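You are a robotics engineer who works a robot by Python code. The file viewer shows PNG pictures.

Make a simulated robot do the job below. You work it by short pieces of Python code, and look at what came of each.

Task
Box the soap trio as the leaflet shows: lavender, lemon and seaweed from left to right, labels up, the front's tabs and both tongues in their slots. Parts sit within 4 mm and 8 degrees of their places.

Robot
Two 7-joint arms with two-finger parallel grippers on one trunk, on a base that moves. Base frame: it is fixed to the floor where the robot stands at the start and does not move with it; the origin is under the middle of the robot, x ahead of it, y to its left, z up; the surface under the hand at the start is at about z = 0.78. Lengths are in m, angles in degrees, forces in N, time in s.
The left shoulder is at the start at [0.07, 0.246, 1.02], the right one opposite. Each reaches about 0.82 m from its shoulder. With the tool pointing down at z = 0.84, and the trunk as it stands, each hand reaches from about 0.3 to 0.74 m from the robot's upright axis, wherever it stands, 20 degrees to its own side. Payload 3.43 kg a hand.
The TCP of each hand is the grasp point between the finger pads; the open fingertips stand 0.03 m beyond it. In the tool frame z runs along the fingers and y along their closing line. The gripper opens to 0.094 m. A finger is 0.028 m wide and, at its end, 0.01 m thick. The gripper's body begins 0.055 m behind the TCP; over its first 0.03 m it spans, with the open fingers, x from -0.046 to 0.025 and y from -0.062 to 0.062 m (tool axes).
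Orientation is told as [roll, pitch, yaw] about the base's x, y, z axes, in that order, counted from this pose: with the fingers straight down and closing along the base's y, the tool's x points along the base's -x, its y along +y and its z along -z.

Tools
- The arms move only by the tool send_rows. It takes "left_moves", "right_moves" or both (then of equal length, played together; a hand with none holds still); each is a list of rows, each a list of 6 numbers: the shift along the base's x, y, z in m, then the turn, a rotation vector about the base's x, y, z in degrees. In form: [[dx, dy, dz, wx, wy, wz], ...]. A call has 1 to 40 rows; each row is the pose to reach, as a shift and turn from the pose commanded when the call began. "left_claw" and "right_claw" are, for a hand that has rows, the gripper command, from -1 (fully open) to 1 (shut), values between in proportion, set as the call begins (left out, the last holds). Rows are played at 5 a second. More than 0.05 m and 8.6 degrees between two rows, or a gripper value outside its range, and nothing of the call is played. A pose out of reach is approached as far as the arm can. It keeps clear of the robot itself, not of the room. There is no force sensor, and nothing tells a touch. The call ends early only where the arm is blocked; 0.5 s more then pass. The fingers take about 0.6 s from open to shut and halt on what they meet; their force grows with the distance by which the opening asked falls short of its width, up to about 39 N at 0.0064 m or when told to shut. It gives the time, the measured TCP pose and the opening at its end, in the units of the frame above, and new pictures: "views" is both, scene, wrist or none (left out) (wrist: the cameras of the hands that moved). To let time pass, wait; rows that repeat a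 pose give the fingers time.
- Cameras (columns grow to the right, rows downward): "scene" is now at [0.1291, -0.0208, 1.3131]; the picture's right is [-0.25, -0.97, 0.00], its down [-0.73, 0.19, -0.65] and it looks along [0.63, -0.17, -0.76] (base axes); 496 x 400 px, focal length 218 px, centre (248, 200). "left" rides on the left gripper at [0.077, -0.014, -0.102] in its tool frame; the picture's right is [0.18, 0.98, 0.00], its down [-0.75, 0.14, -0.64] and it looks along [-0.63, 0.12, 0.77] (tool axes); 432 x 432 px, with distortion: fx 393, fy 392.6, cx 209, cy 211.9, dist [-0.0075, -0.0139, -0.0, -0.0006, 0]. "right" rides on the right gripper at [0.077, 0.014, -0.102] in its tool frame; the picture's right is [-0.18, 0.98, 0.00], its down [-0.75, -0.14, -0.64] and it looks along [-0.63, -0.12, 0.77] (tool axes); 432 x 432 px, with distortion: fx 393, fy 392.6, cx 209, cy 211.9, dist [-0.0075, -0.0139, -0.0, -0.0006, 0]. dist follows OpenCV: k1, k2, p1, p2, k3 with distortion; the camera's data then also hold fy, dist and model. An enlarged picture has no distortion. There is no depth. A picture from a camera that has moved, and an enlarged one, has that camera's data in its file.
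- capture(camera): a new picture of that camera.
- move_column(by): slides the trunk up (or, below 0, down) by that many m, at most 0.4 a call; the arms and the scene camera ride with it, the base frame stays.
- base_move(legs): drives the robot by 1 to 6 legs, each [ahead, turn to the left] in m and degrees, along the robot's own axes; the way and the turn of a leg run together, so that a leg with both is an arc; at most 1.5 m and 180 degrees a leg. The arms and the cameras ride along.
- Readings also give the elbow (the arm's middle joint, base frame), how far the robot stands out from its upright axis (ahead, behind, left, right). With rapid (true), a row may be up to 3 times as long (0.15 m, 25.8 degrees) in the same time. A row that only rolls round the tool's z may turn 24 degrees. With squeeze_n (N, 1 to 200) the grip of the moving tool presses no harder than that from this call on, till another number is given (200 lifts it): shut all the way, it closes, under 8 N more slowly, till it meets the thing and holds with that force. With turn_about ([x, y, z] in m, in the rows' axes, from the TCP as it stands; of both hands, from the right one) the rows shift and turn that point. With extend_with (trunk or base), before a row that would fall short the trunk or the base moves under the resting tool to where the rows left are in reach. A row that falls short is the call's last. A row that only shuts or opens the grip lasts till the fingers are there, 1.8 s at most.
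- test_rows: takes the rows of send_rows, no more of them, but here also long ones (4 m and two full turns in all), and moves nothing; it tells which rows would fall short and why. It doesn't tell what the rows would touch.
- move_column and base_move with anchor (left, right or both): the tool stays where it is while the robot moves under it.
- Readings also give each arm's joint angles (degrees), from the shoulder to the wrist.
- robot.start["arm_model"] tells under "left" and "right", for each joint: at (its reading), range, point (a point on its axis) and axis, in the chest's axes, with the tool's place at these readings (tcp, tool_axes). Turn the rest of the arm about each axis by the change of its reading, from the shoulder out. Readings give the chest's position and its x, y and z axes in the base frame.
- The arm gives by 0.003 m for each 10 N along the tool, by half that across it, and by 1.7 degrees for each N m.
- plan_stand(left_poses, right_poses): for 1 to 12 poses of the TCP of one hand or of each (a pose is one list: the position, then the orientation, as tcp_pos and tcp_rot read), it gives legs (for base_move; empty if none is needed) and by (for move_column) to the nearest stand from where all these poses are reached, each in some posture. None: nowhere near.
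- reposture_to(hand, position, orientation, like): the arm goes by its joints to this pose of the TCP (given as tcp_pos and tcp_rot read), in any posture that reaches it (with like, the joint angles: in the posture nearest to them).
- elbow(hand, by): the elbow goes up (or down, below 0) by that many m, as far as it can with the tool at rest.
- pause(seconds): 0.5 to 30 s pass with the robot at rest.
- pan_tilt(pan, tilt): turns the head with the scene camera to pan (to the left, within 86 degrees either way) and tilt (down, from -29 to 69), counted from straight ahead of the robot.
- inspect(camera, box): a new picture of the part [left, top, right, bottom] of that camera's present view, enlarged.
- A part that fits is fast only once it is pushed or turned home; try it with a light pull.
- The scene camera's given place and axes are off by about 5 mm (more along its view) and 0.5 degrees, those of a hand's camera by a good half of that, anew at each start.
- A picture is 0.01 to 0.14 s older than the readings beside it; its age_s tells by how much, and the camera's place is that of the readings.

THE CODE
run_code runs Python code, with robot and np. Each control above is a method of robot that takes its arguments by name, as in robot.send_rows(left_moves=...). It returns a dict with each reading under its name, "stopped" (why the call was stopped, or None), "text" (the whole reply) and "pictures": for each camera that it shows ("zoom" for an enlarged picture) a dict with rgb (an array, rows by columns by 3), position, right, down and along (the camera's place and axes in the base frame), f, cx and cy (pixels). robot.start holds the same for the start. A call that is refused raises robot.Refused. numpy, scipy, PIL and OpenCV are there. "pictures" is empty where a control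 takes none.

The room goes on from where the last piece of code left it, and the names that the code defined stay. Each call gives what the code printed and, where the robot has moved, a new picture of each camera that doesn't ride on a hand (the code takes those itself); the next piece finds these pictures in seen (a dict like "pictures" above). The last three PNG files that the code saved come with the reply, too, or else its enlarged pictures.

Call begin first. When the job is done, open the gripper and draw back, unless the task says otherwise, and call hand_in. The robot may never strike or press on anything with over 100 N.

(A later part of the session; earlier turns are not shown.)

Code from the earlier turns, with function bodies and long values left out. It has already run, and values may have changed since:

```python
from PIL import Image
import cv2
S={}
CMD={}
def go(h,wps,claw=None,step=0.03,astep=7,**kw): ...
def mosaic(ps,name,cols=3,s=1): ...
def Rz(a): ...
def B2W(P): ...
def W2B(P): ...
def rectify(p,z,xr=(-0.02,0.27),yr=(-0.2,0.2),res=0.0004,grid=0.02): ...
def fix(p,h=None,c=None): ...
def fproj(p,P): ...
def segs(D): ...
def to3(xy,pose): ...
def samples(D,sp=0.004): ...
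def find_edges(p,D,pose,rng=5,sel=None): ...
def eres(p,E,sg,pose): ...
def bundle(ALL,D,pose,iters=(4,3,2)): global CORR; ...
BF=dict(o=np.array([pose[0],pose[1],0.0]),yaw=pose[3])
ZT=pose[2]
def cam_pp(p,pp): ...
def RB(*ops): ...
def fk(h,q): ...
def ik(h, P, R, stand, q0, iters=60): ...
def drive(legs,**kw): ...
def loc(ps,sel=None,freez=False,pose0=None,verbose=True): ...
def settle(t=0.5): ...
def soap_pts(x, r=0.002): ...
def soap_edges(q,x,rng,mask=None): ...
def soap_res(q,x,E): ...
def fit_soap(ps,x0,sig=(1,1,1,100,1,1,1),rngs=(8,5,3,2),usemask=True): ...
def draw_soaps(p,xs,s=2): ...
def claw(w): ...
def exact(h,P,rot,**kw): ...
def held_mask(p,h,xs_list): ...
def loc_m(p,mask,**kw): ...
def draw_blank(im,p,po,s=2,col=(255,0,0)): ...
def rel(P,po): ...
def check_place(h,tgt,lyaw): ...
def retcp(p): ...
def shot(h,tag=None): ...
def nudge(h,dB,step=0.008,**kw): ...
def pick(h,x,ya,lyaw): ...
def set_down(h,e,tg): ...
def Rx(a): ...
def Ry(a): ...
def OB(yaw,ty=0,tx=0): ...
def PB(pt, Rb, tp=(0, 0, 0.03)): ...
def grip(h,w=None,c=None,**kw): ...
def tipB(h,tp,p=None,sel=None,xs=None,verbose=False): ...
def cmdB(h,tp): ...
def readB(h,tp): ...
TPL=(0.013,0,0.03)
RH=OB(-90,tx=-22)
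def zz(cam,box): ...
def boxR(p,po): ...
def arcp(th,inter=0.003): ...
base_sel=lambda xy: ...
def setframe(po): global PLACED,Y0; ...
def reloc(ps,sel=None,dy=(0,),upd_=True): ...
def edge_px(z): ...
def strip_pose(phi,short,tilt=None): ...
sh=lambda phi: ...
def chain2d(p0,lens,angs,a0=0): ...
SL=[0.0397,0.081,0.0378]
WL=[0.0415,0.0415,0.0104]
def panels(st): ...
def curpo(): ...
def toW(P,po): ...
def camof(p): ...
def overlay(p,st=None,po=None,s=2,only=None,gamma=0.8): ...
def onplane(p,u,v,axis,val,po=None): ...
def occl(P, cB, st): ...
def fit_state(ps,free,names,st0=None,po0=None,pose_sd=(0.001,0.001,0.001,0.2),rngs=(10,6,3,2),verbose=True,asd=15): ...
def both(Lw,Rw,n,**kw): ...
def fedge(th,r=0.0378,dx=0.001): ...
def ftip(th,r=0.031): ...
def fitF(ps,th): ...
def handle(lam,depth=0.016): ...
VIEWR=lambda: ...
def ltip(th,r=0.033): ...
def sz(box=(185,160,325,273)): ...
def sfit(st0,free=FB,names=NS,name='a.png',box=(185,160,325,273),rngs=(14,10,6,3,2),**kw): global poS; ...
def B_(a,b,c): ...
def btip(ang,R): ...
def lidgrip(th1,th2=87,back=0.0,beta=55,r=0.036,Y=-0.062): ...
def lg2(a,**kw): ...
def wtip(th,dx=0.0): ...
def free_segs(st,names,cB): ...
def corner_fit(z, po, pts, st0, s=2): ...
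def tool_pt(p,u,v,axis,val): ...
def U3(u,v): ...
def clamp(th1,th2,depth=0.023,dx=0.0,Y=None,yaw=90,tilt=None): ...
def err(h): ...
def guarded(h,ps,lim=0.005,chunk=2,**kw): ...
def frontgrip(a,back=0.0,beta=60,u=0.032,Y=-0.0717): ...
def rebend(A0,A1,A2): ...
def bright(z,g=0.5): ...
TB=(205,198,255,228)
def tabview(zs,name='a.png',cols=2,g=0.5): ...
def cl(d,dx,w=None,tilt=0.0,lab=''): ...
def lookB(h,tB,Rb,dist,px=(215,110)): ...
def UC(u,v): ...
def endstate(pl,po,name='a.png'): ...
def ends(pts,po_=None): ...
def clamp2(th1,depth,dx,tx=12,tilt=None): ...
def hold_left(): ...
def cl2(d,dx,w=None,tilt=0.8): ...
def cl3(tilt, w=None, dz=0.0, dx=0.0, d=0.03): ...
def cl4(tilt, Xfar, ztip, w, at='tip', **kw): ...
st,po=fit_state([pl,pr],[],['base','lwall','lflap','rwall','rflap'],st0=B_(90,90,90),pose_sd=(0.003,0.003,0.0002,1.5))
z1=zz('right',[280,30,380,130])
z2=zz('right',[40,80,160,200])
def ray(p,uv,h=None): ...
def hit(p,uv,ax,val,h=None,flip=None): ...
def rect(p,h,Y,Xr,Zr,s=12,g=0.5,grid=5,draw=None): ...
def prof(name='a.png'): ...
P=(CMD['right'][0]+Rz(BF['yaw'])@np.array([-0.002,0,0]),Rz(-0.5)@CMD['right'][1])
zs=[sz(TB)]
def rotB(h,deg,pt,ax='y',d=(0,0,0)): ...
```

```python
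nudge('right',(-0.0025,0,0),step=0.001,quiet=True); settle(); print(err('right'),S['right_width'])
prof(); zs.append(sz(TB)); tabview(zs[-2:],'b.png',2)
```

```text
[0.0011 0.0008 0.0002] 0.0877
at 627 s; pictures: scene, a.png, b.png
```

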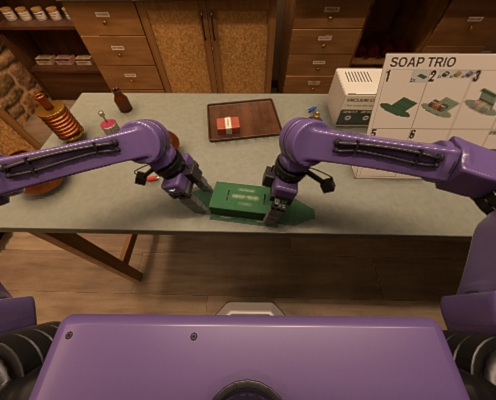

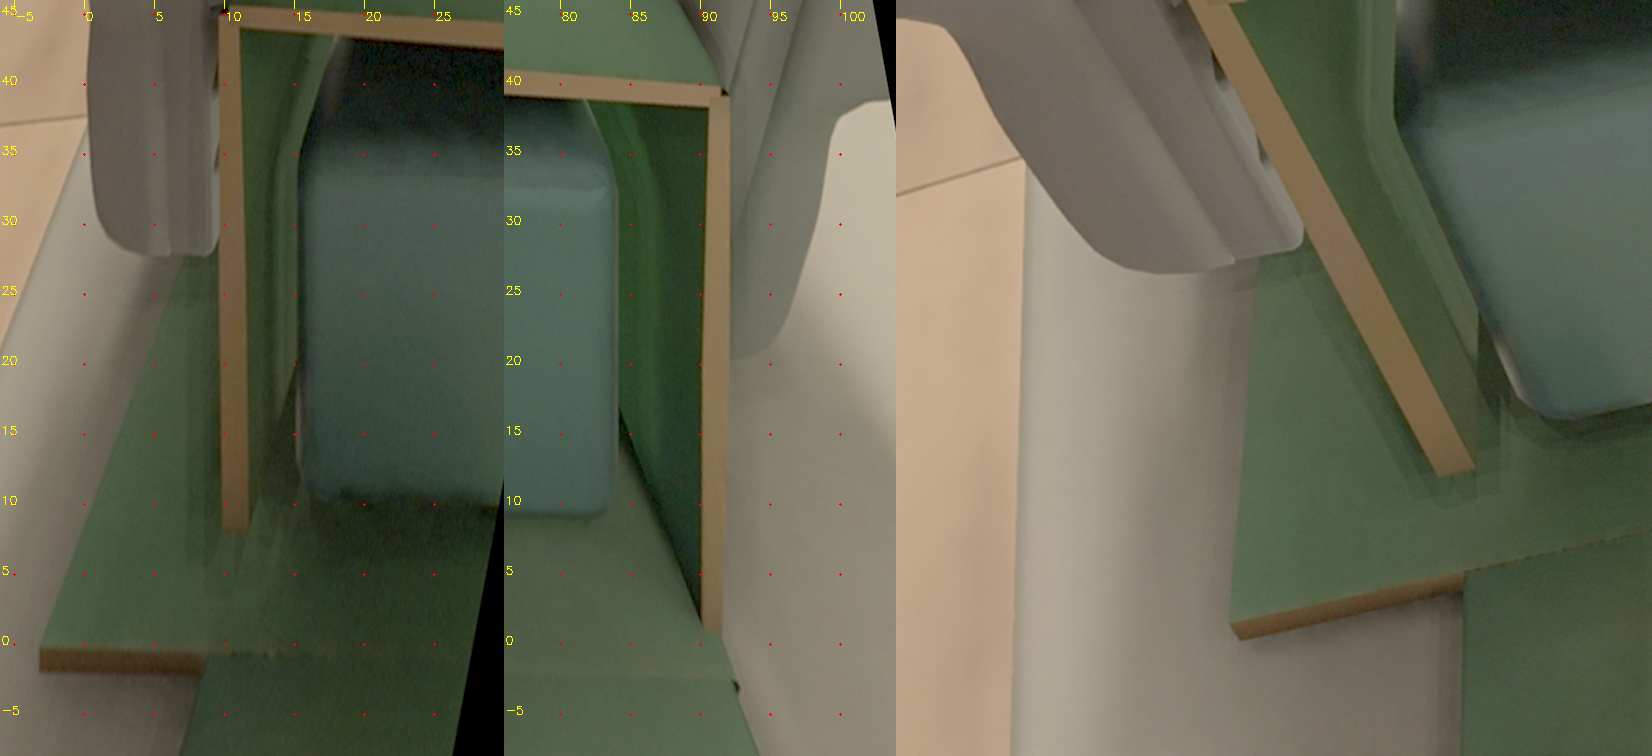

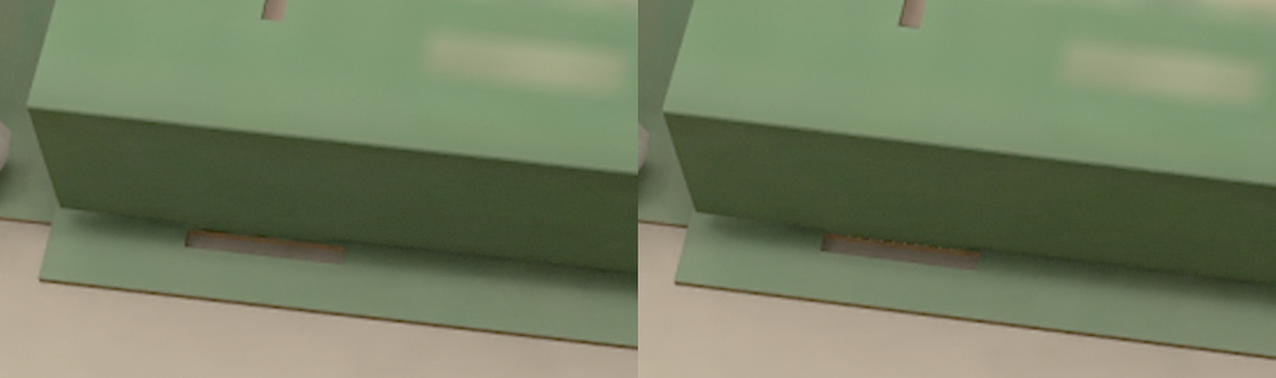

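```python
def refit(ps=None,st0=None,names=('base','lwall','lflap','rwall','rflap'),apply=True):
    ps=ps or [shot('left'),shot('right')]
    st,po=fit_state(ps,[],list(names),st0=st0 or B_(90,90,90),pose_sd=(0.003,0.003,0.0002,1.5))
    if apply: setframe(po)
    return ps,po
ps,po=refit()
print(cmdB('right',(0,-0.0877/2,0.03)),cmdB('right',(0,0.0877/2,0.03)))
grip('right',w=0.091,quiet=True); settle()
cl4(1.5,0.0975,0.009,0.091,at='top')
cl4(-1.5,0.0965,0.009,0.091,at='top')
prof(); tabview(zs[-2:],'b.png',2)
```

```text
fit {'b': [90, 90, 90], 'l': [0, 0, 0], 'r': [0, 0, 0]} inl 25 / 25 shift [-1.4 -0.3 -0. ] dyaw -0.86
frame {'o': array([ 0.3965, -0.0435,  0.    ]), 'yaw': np.float64(-16.647644517405475)}
[ 0.0937 -0.0634  0.009 ] [ 0.0063 -0.0647  0.0159]
1.5 [1.8 1.6 1.5] 0.0914 [ 51.9 -62.4  11.7] [1.7, -12.0, 73.3]
-1.5 [1.6 1.4 1.2] 0.0914 [ 52.5 -62.6   9. ] [-1.7, -12.0, 74.0]
at 631 s; pictures: scene, a.png, b.png
```

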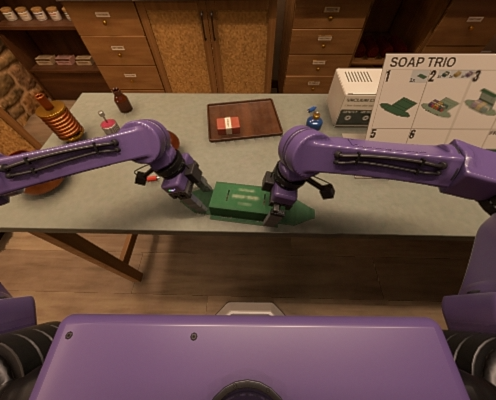

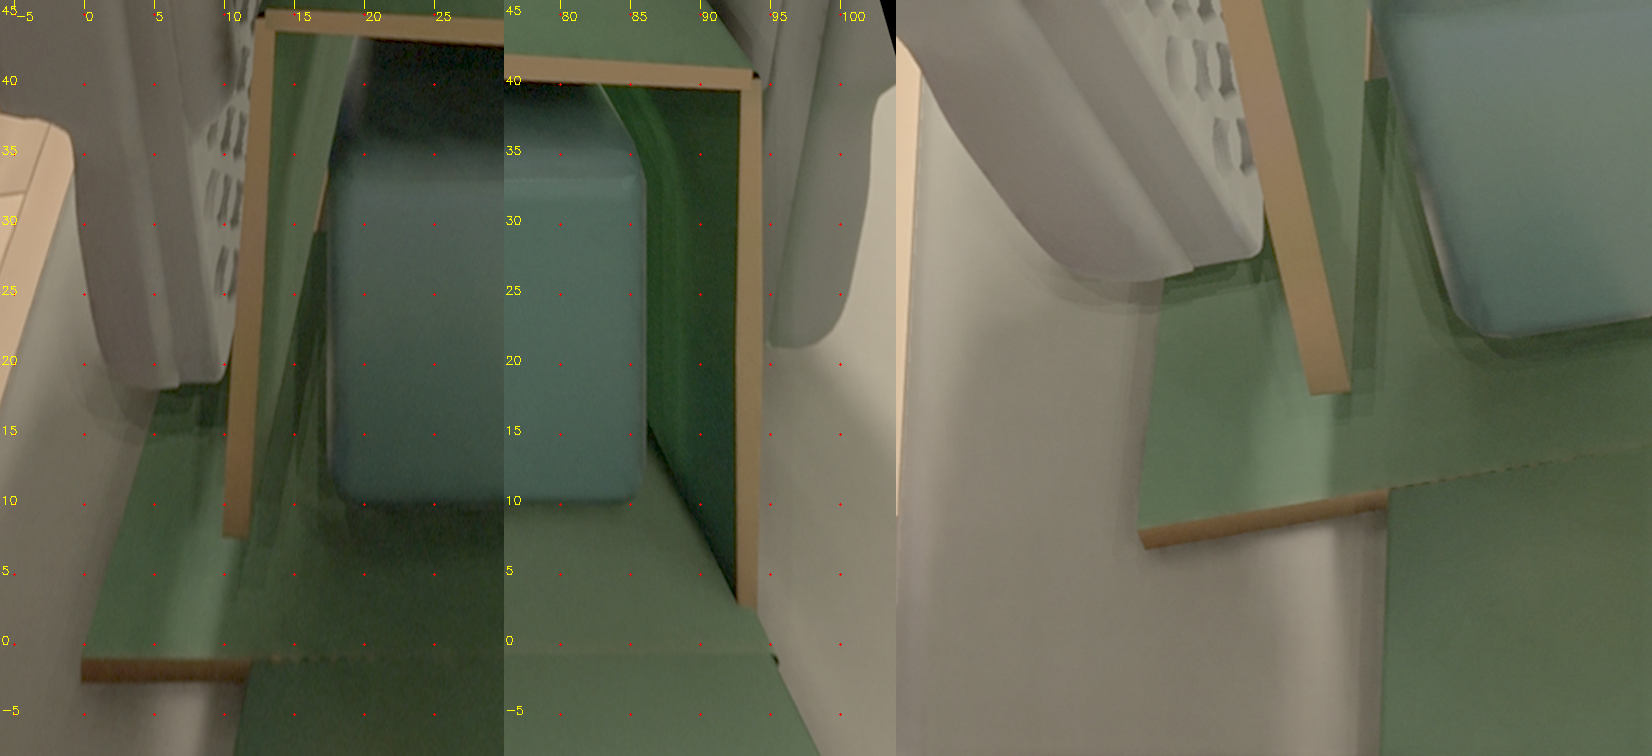

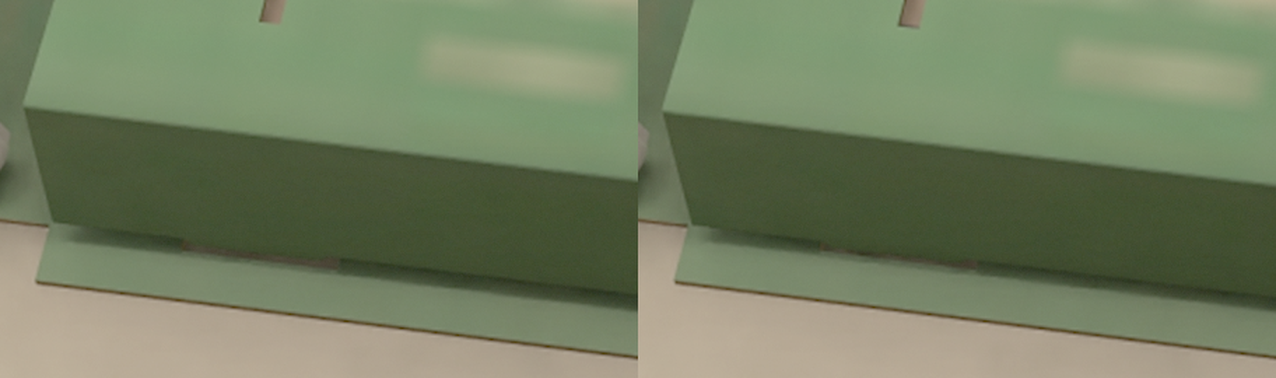

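```python
for zt in (0.006,0.004,0.002): cl4(-1.5,0.0962,zt,0.091,at='top')
prof(); tabview(zs[-2:],'b.png',2)
```

```text
-1.5 [1.  1.7 0.8] 0.0914 [ 51.6 -62.2   5.6] [-1.5, -12.0, 74.0]
-1.5 [2.  1.3 2. ] 0.0914 [ 52.6 -62.7   4.8] [-1.4, -11.9, 73.8]
-1.5 [2.1 1.3 3.6] 0.0913 [ 52.5 -62.7   4.4] [-1.0, -12.0, 73.8]
at 634 s; pictures: scene, a.png, b.png
```

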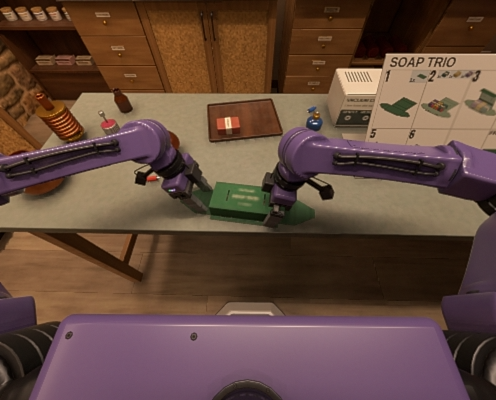

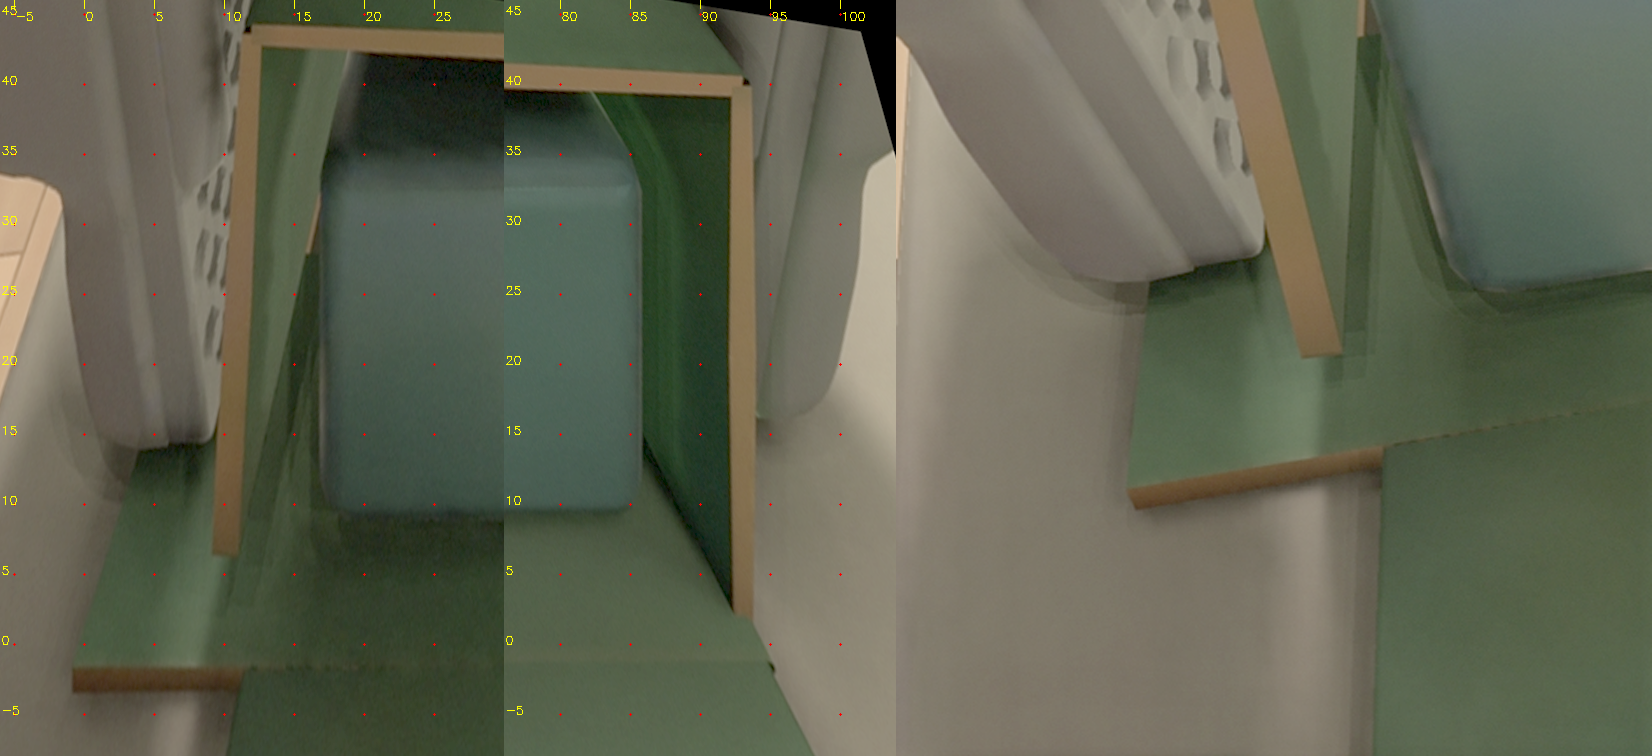

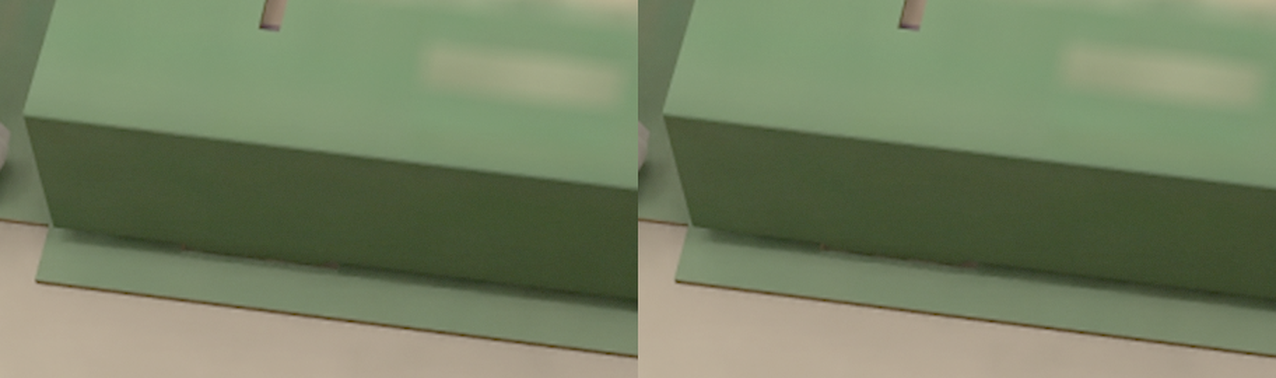

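```python
cl4(-1.5,0.0962,0.0005,0.091,at='top')
go('left',[PB((0.053,0.122,0.008),RH,TPL)],quiet=True,step=0.005)
go('left',[PB((0.053,0.125,0.065),RH,TPL)],quiet=True,step=0.02)
go('left',[PB((0.028,0.072,0.062),RH,TPL)],quiet=True,step=0.02,claw=claw(0.002)); settle()
zs.append(sz(TB)); prof('a.png')
go('left',[PB((0.028,0.072,0.050),RH,TPL)],quiet=True,step=0.006)
for zt in (0.045,0.042,0.040):
    go('left',[PB((0.028,0.072,zt),RH,TPL)],quiet=True,step=0.002); settle(); print(np.round(err('left')*1000,1),np.round(readB('left',TPL)*1000,1)); zs.append(sz(TB))
prof('b.png'); tabview(zs[-4:],'c.png',2)
```

```text
-1.5 [2.  2.5 6. ] 0.0912 [ 52.4 -61.4   5.3] [-0.9, -12.1, 73.7]
[-0.8  1.6  1.2] [27.3 73.6 46.2]
[-1.8  1.7  0.2] [26.3 73.7 42.2]
[-1.9  0.9  1.7] [26.2 72.9 41.7]
at 644 s; pictures: scene, a.png, b.png, c.png
```

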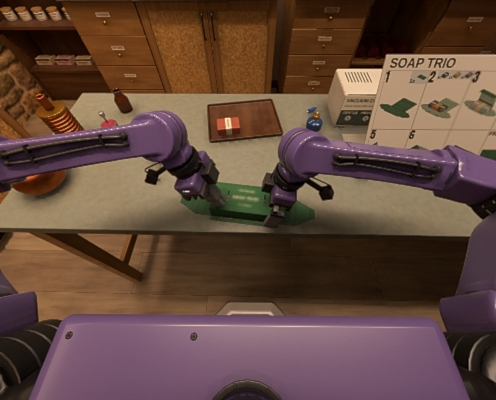

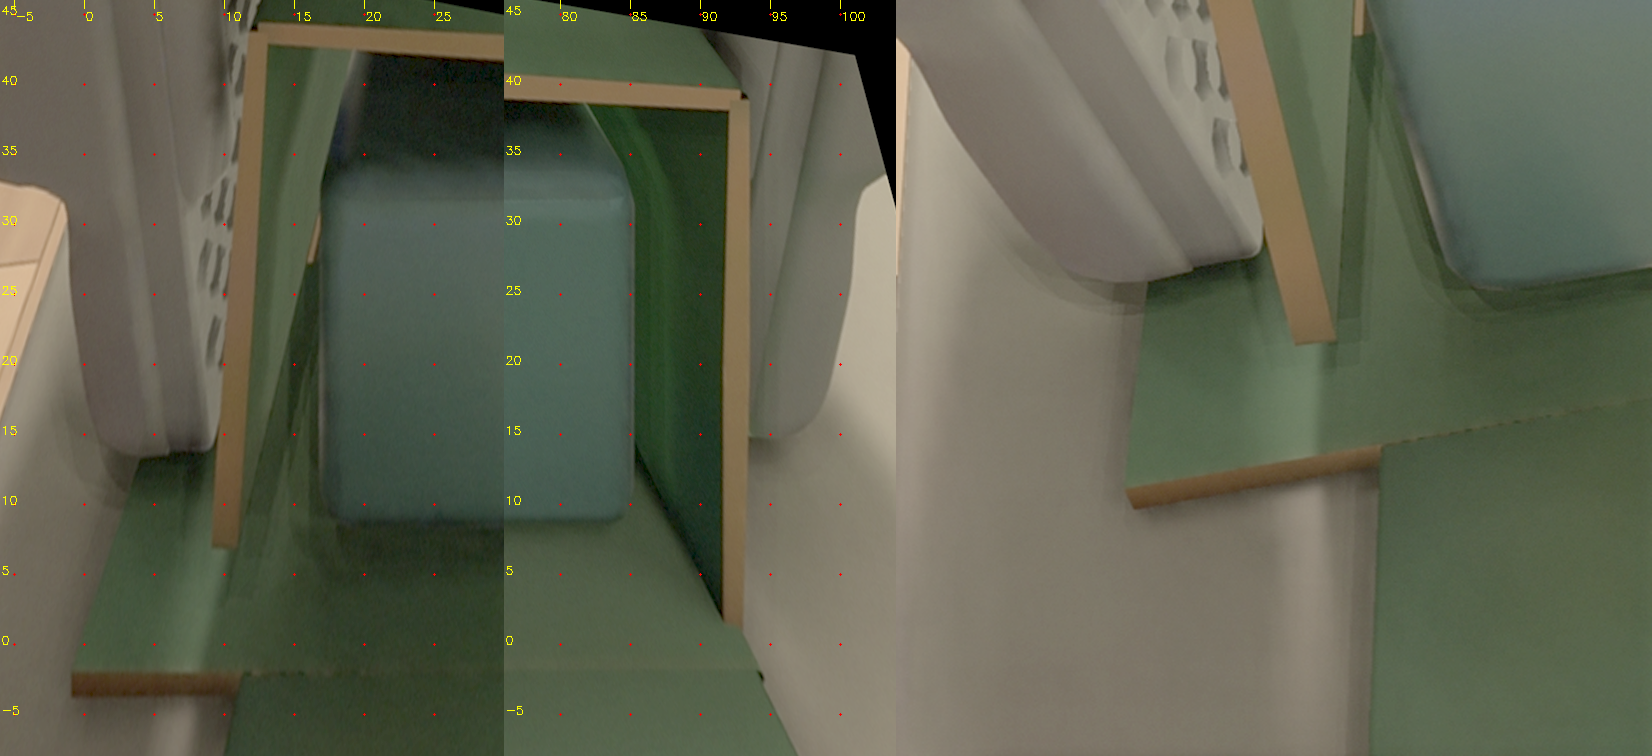

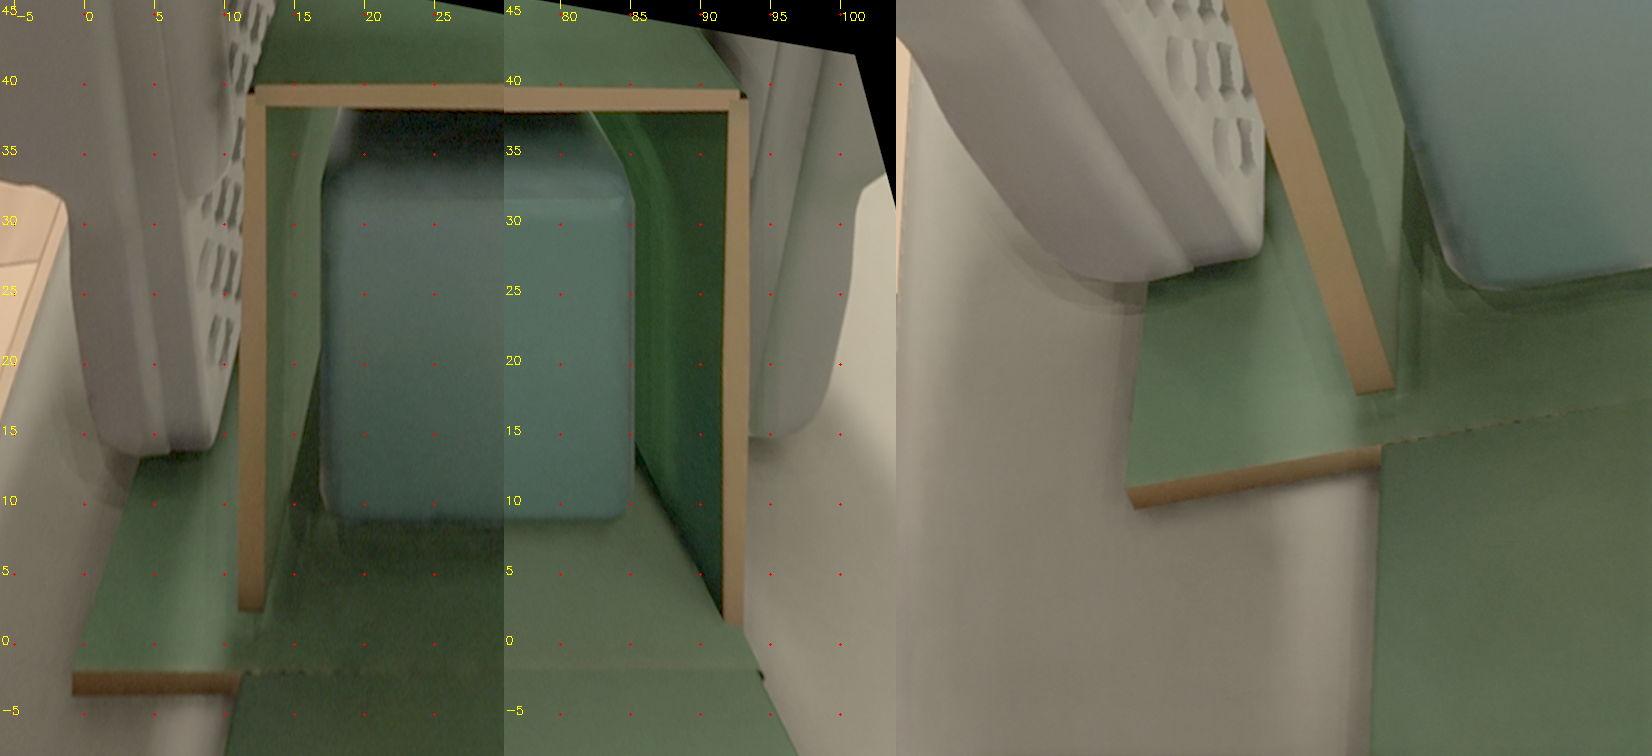

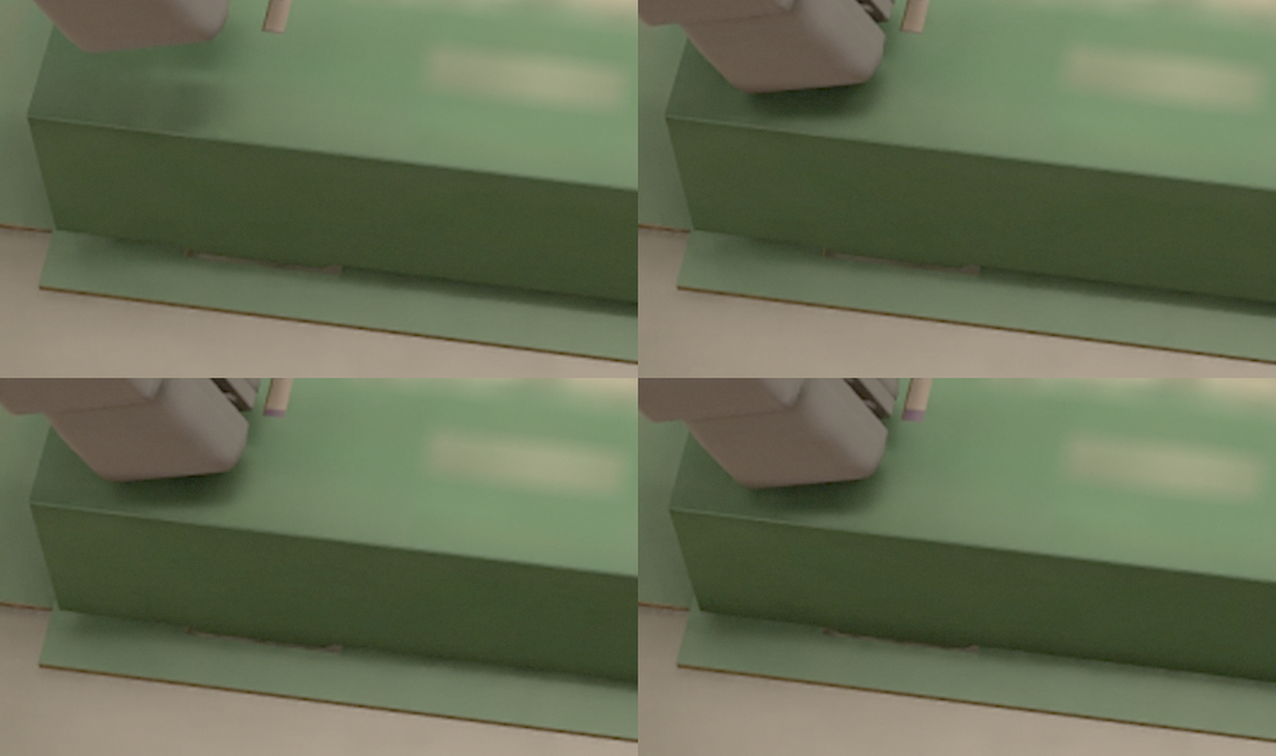

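```python
go('left',[PB((0.028,0.072,0.038),RH,TPL)],quiet=True,step=0.002); settle(); print(np.round(err('left')*1000,1))
cl4(-0.5,0.0965,0.006,0.091,at='top')
cl4(-0.5,0.0965,0.006,0.0877,at='top',ask=0.084)
settle(0.5); prof('a.png')
cl4(-0.8,0.0965,0.002,0.0877,at='top',ask=0.084)
prof('b.png'); tabview(zs[-2:],'c.png',2)
```

```text
[-2.   0.9  3.5]
-0.5 [ 1.6  1.2 -0.2] 0.0913 [ 52.  -62.8   5.4] [-0.6, -12.0, 73.6]
-0.5 [ 1.1 -0.1  0.2] 0.0877 [ 53.  -64.1   5.8] [-0.6, -12.0, 73.8]
-0.8 [ 1.  -0.1  4.4] 0.0877 [ 53.  -64.1   5.8] [-0.6, -12.0, 73.8]
at 650 s; pictures: scene, a.png, b.png, c.png
```

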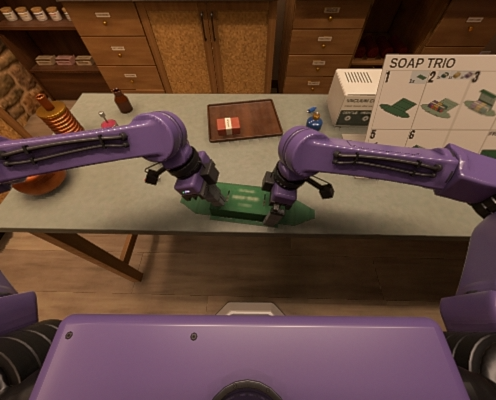

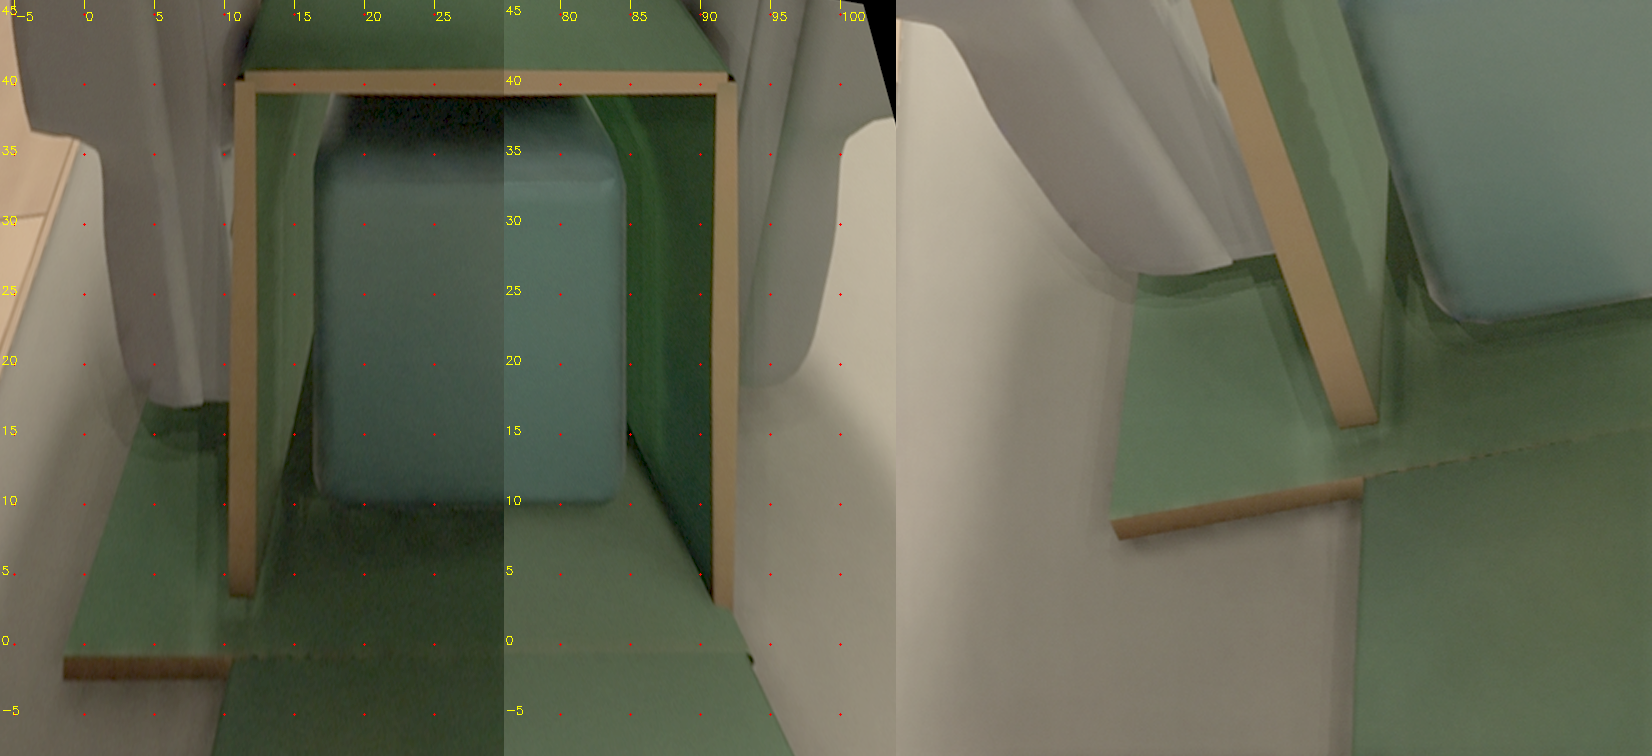

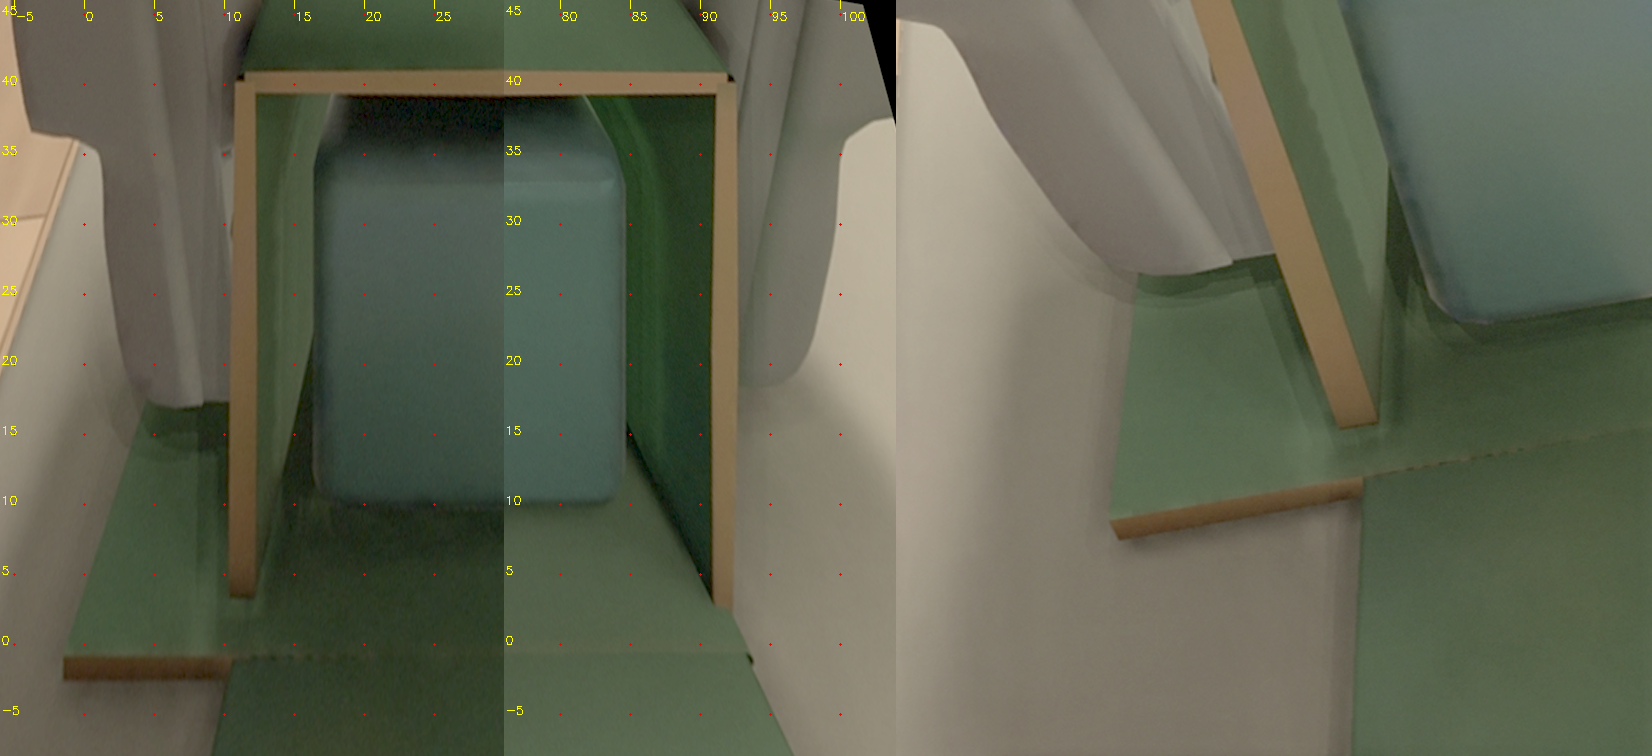

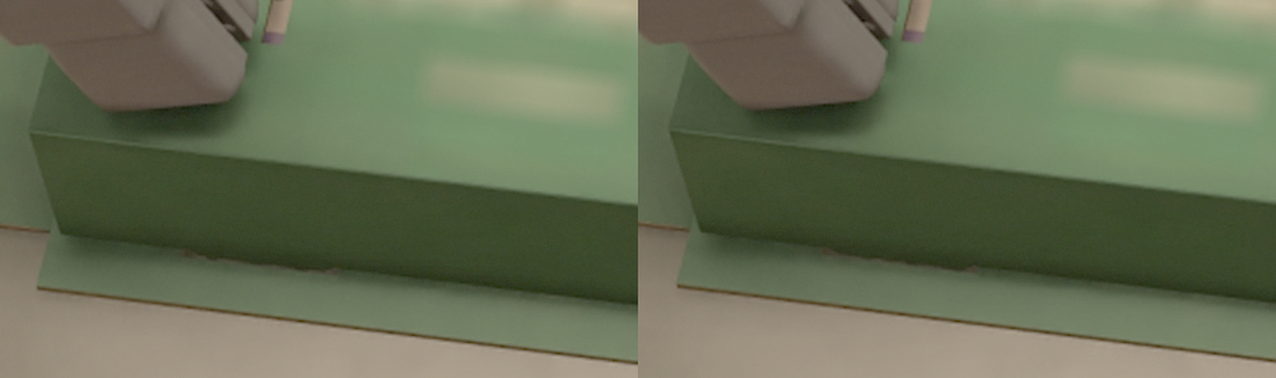

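```python
go('left',[PB((0.028,0.072,0.046),RH,TPL)],quiet=True,step=0.004)
go('left',[PB((0.04,0.12,0.08),RH,TPL)],quiet=True,step=0.02,claw=-1); settle()
zs.append(sz(TB)); prof('a.png')
go('left',[PB((0.053,0.16,0.08),OB(-90,tx=-15))],quiet=True); settle(); p1=shot('left')
go('left',[PB((0.053,0.13,0.07),OB(-90,tx=-35))],quiet=True); settle(); p2=shot('left')
ps,po=refit([p1,p2,shot('right')],names=('base','lwall','lflap','ltongue','rwall','rflap'))
SQ=B_(90,90,90)
mosaic([overlay(p1,SQ,gamma=0.6),overlay(p2,SQ,gamma=0.6)],'b.png',2,0.9)
z=zz('left',[110,40,310,240]); Image.fromarray(rect(z,'left',0.0867,(-6,104),(-8,46),12)).save('c.png')
```

```text
fit {'b': [90, 90, 90], 'l': [0, 0, 0], 'r': [0, 0, 0]} inl 117 / 131 shift [-0.6 -0.1 -0.1] dyaw 0.09
frame {'o': array([ 0.3959, -0.0434,  0.    ]), 'yaw': np.float64(-16.552737525879394)}
at 657 s; pictures: scene, a.png, b.png, c.png
```

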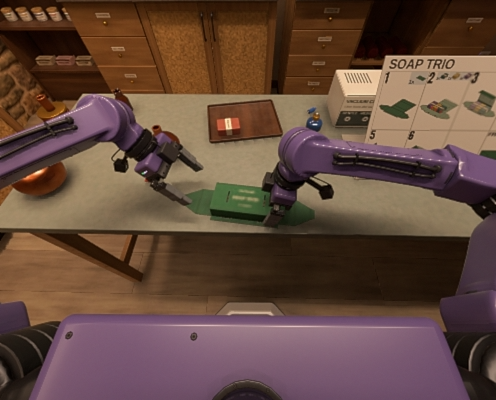

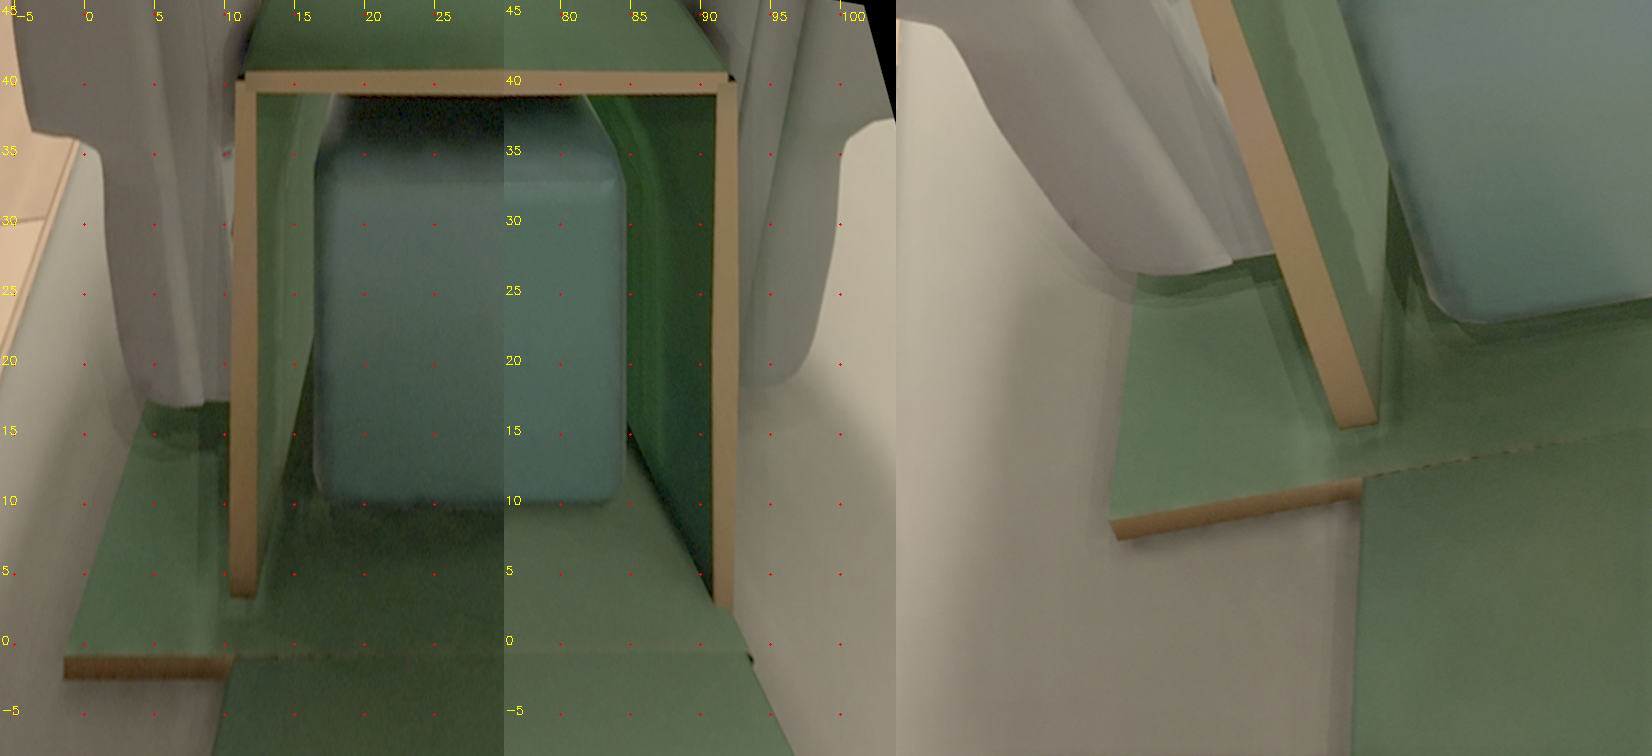

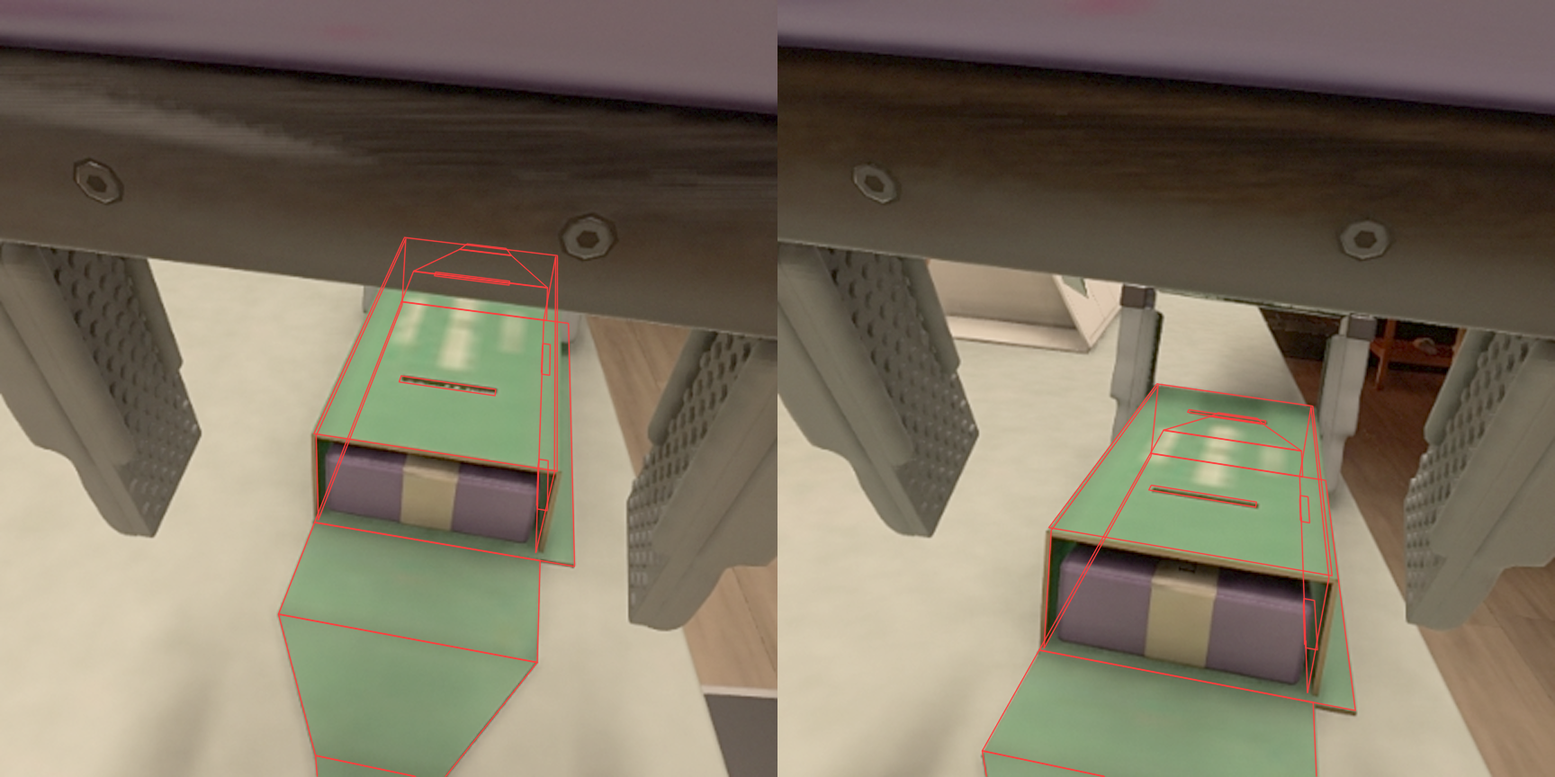

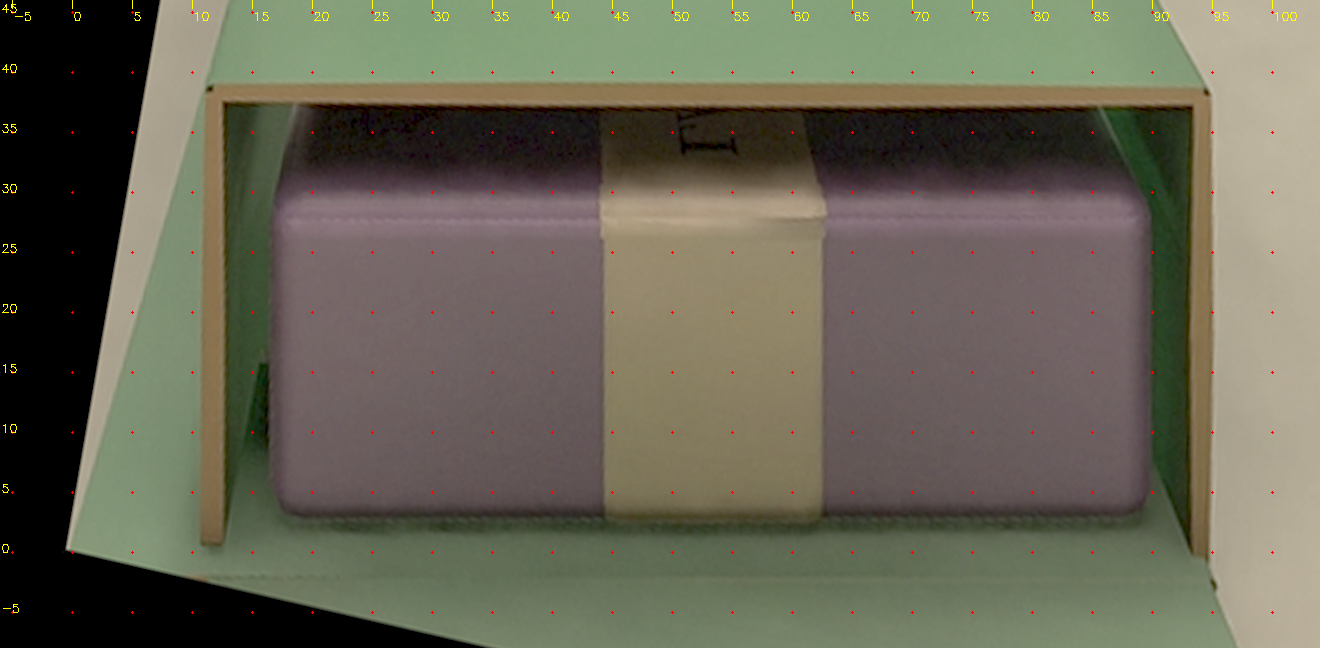

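```python
SL=list(SL); SL[1]=0.082
def chainP(a,b,c):
    pts,ds=chain2d((0.089,-0.00075),WL,(a,b,c)); return pts,ds
RV=OB(-90)
go('left',[PB((0.053,0.125,0.06),RV)],quiet=True,claw=claw(0.091)); 
go('left',[PB((0.053,0.119,0.012),RV)],quiet=True,step=0.015); settle()
print(np.round(err('left')*1000,1),S['left_tcp_rot'],S['left_width'])
p=shot('left'); z=sz((170,165,260,237))
mosaic([overlay(p,SQ,gamma=0.6)],'a.png',1,1); Image.fromarray(bright(z,0.6)).resize((992,800),Image.LANCZOS).save('b.png')
```

```text
[-0.8  2.4  0.6] [0.1, 0.1, -106.6] 0.0912
at 660 s; pictures: scene, a.png, b.png
```

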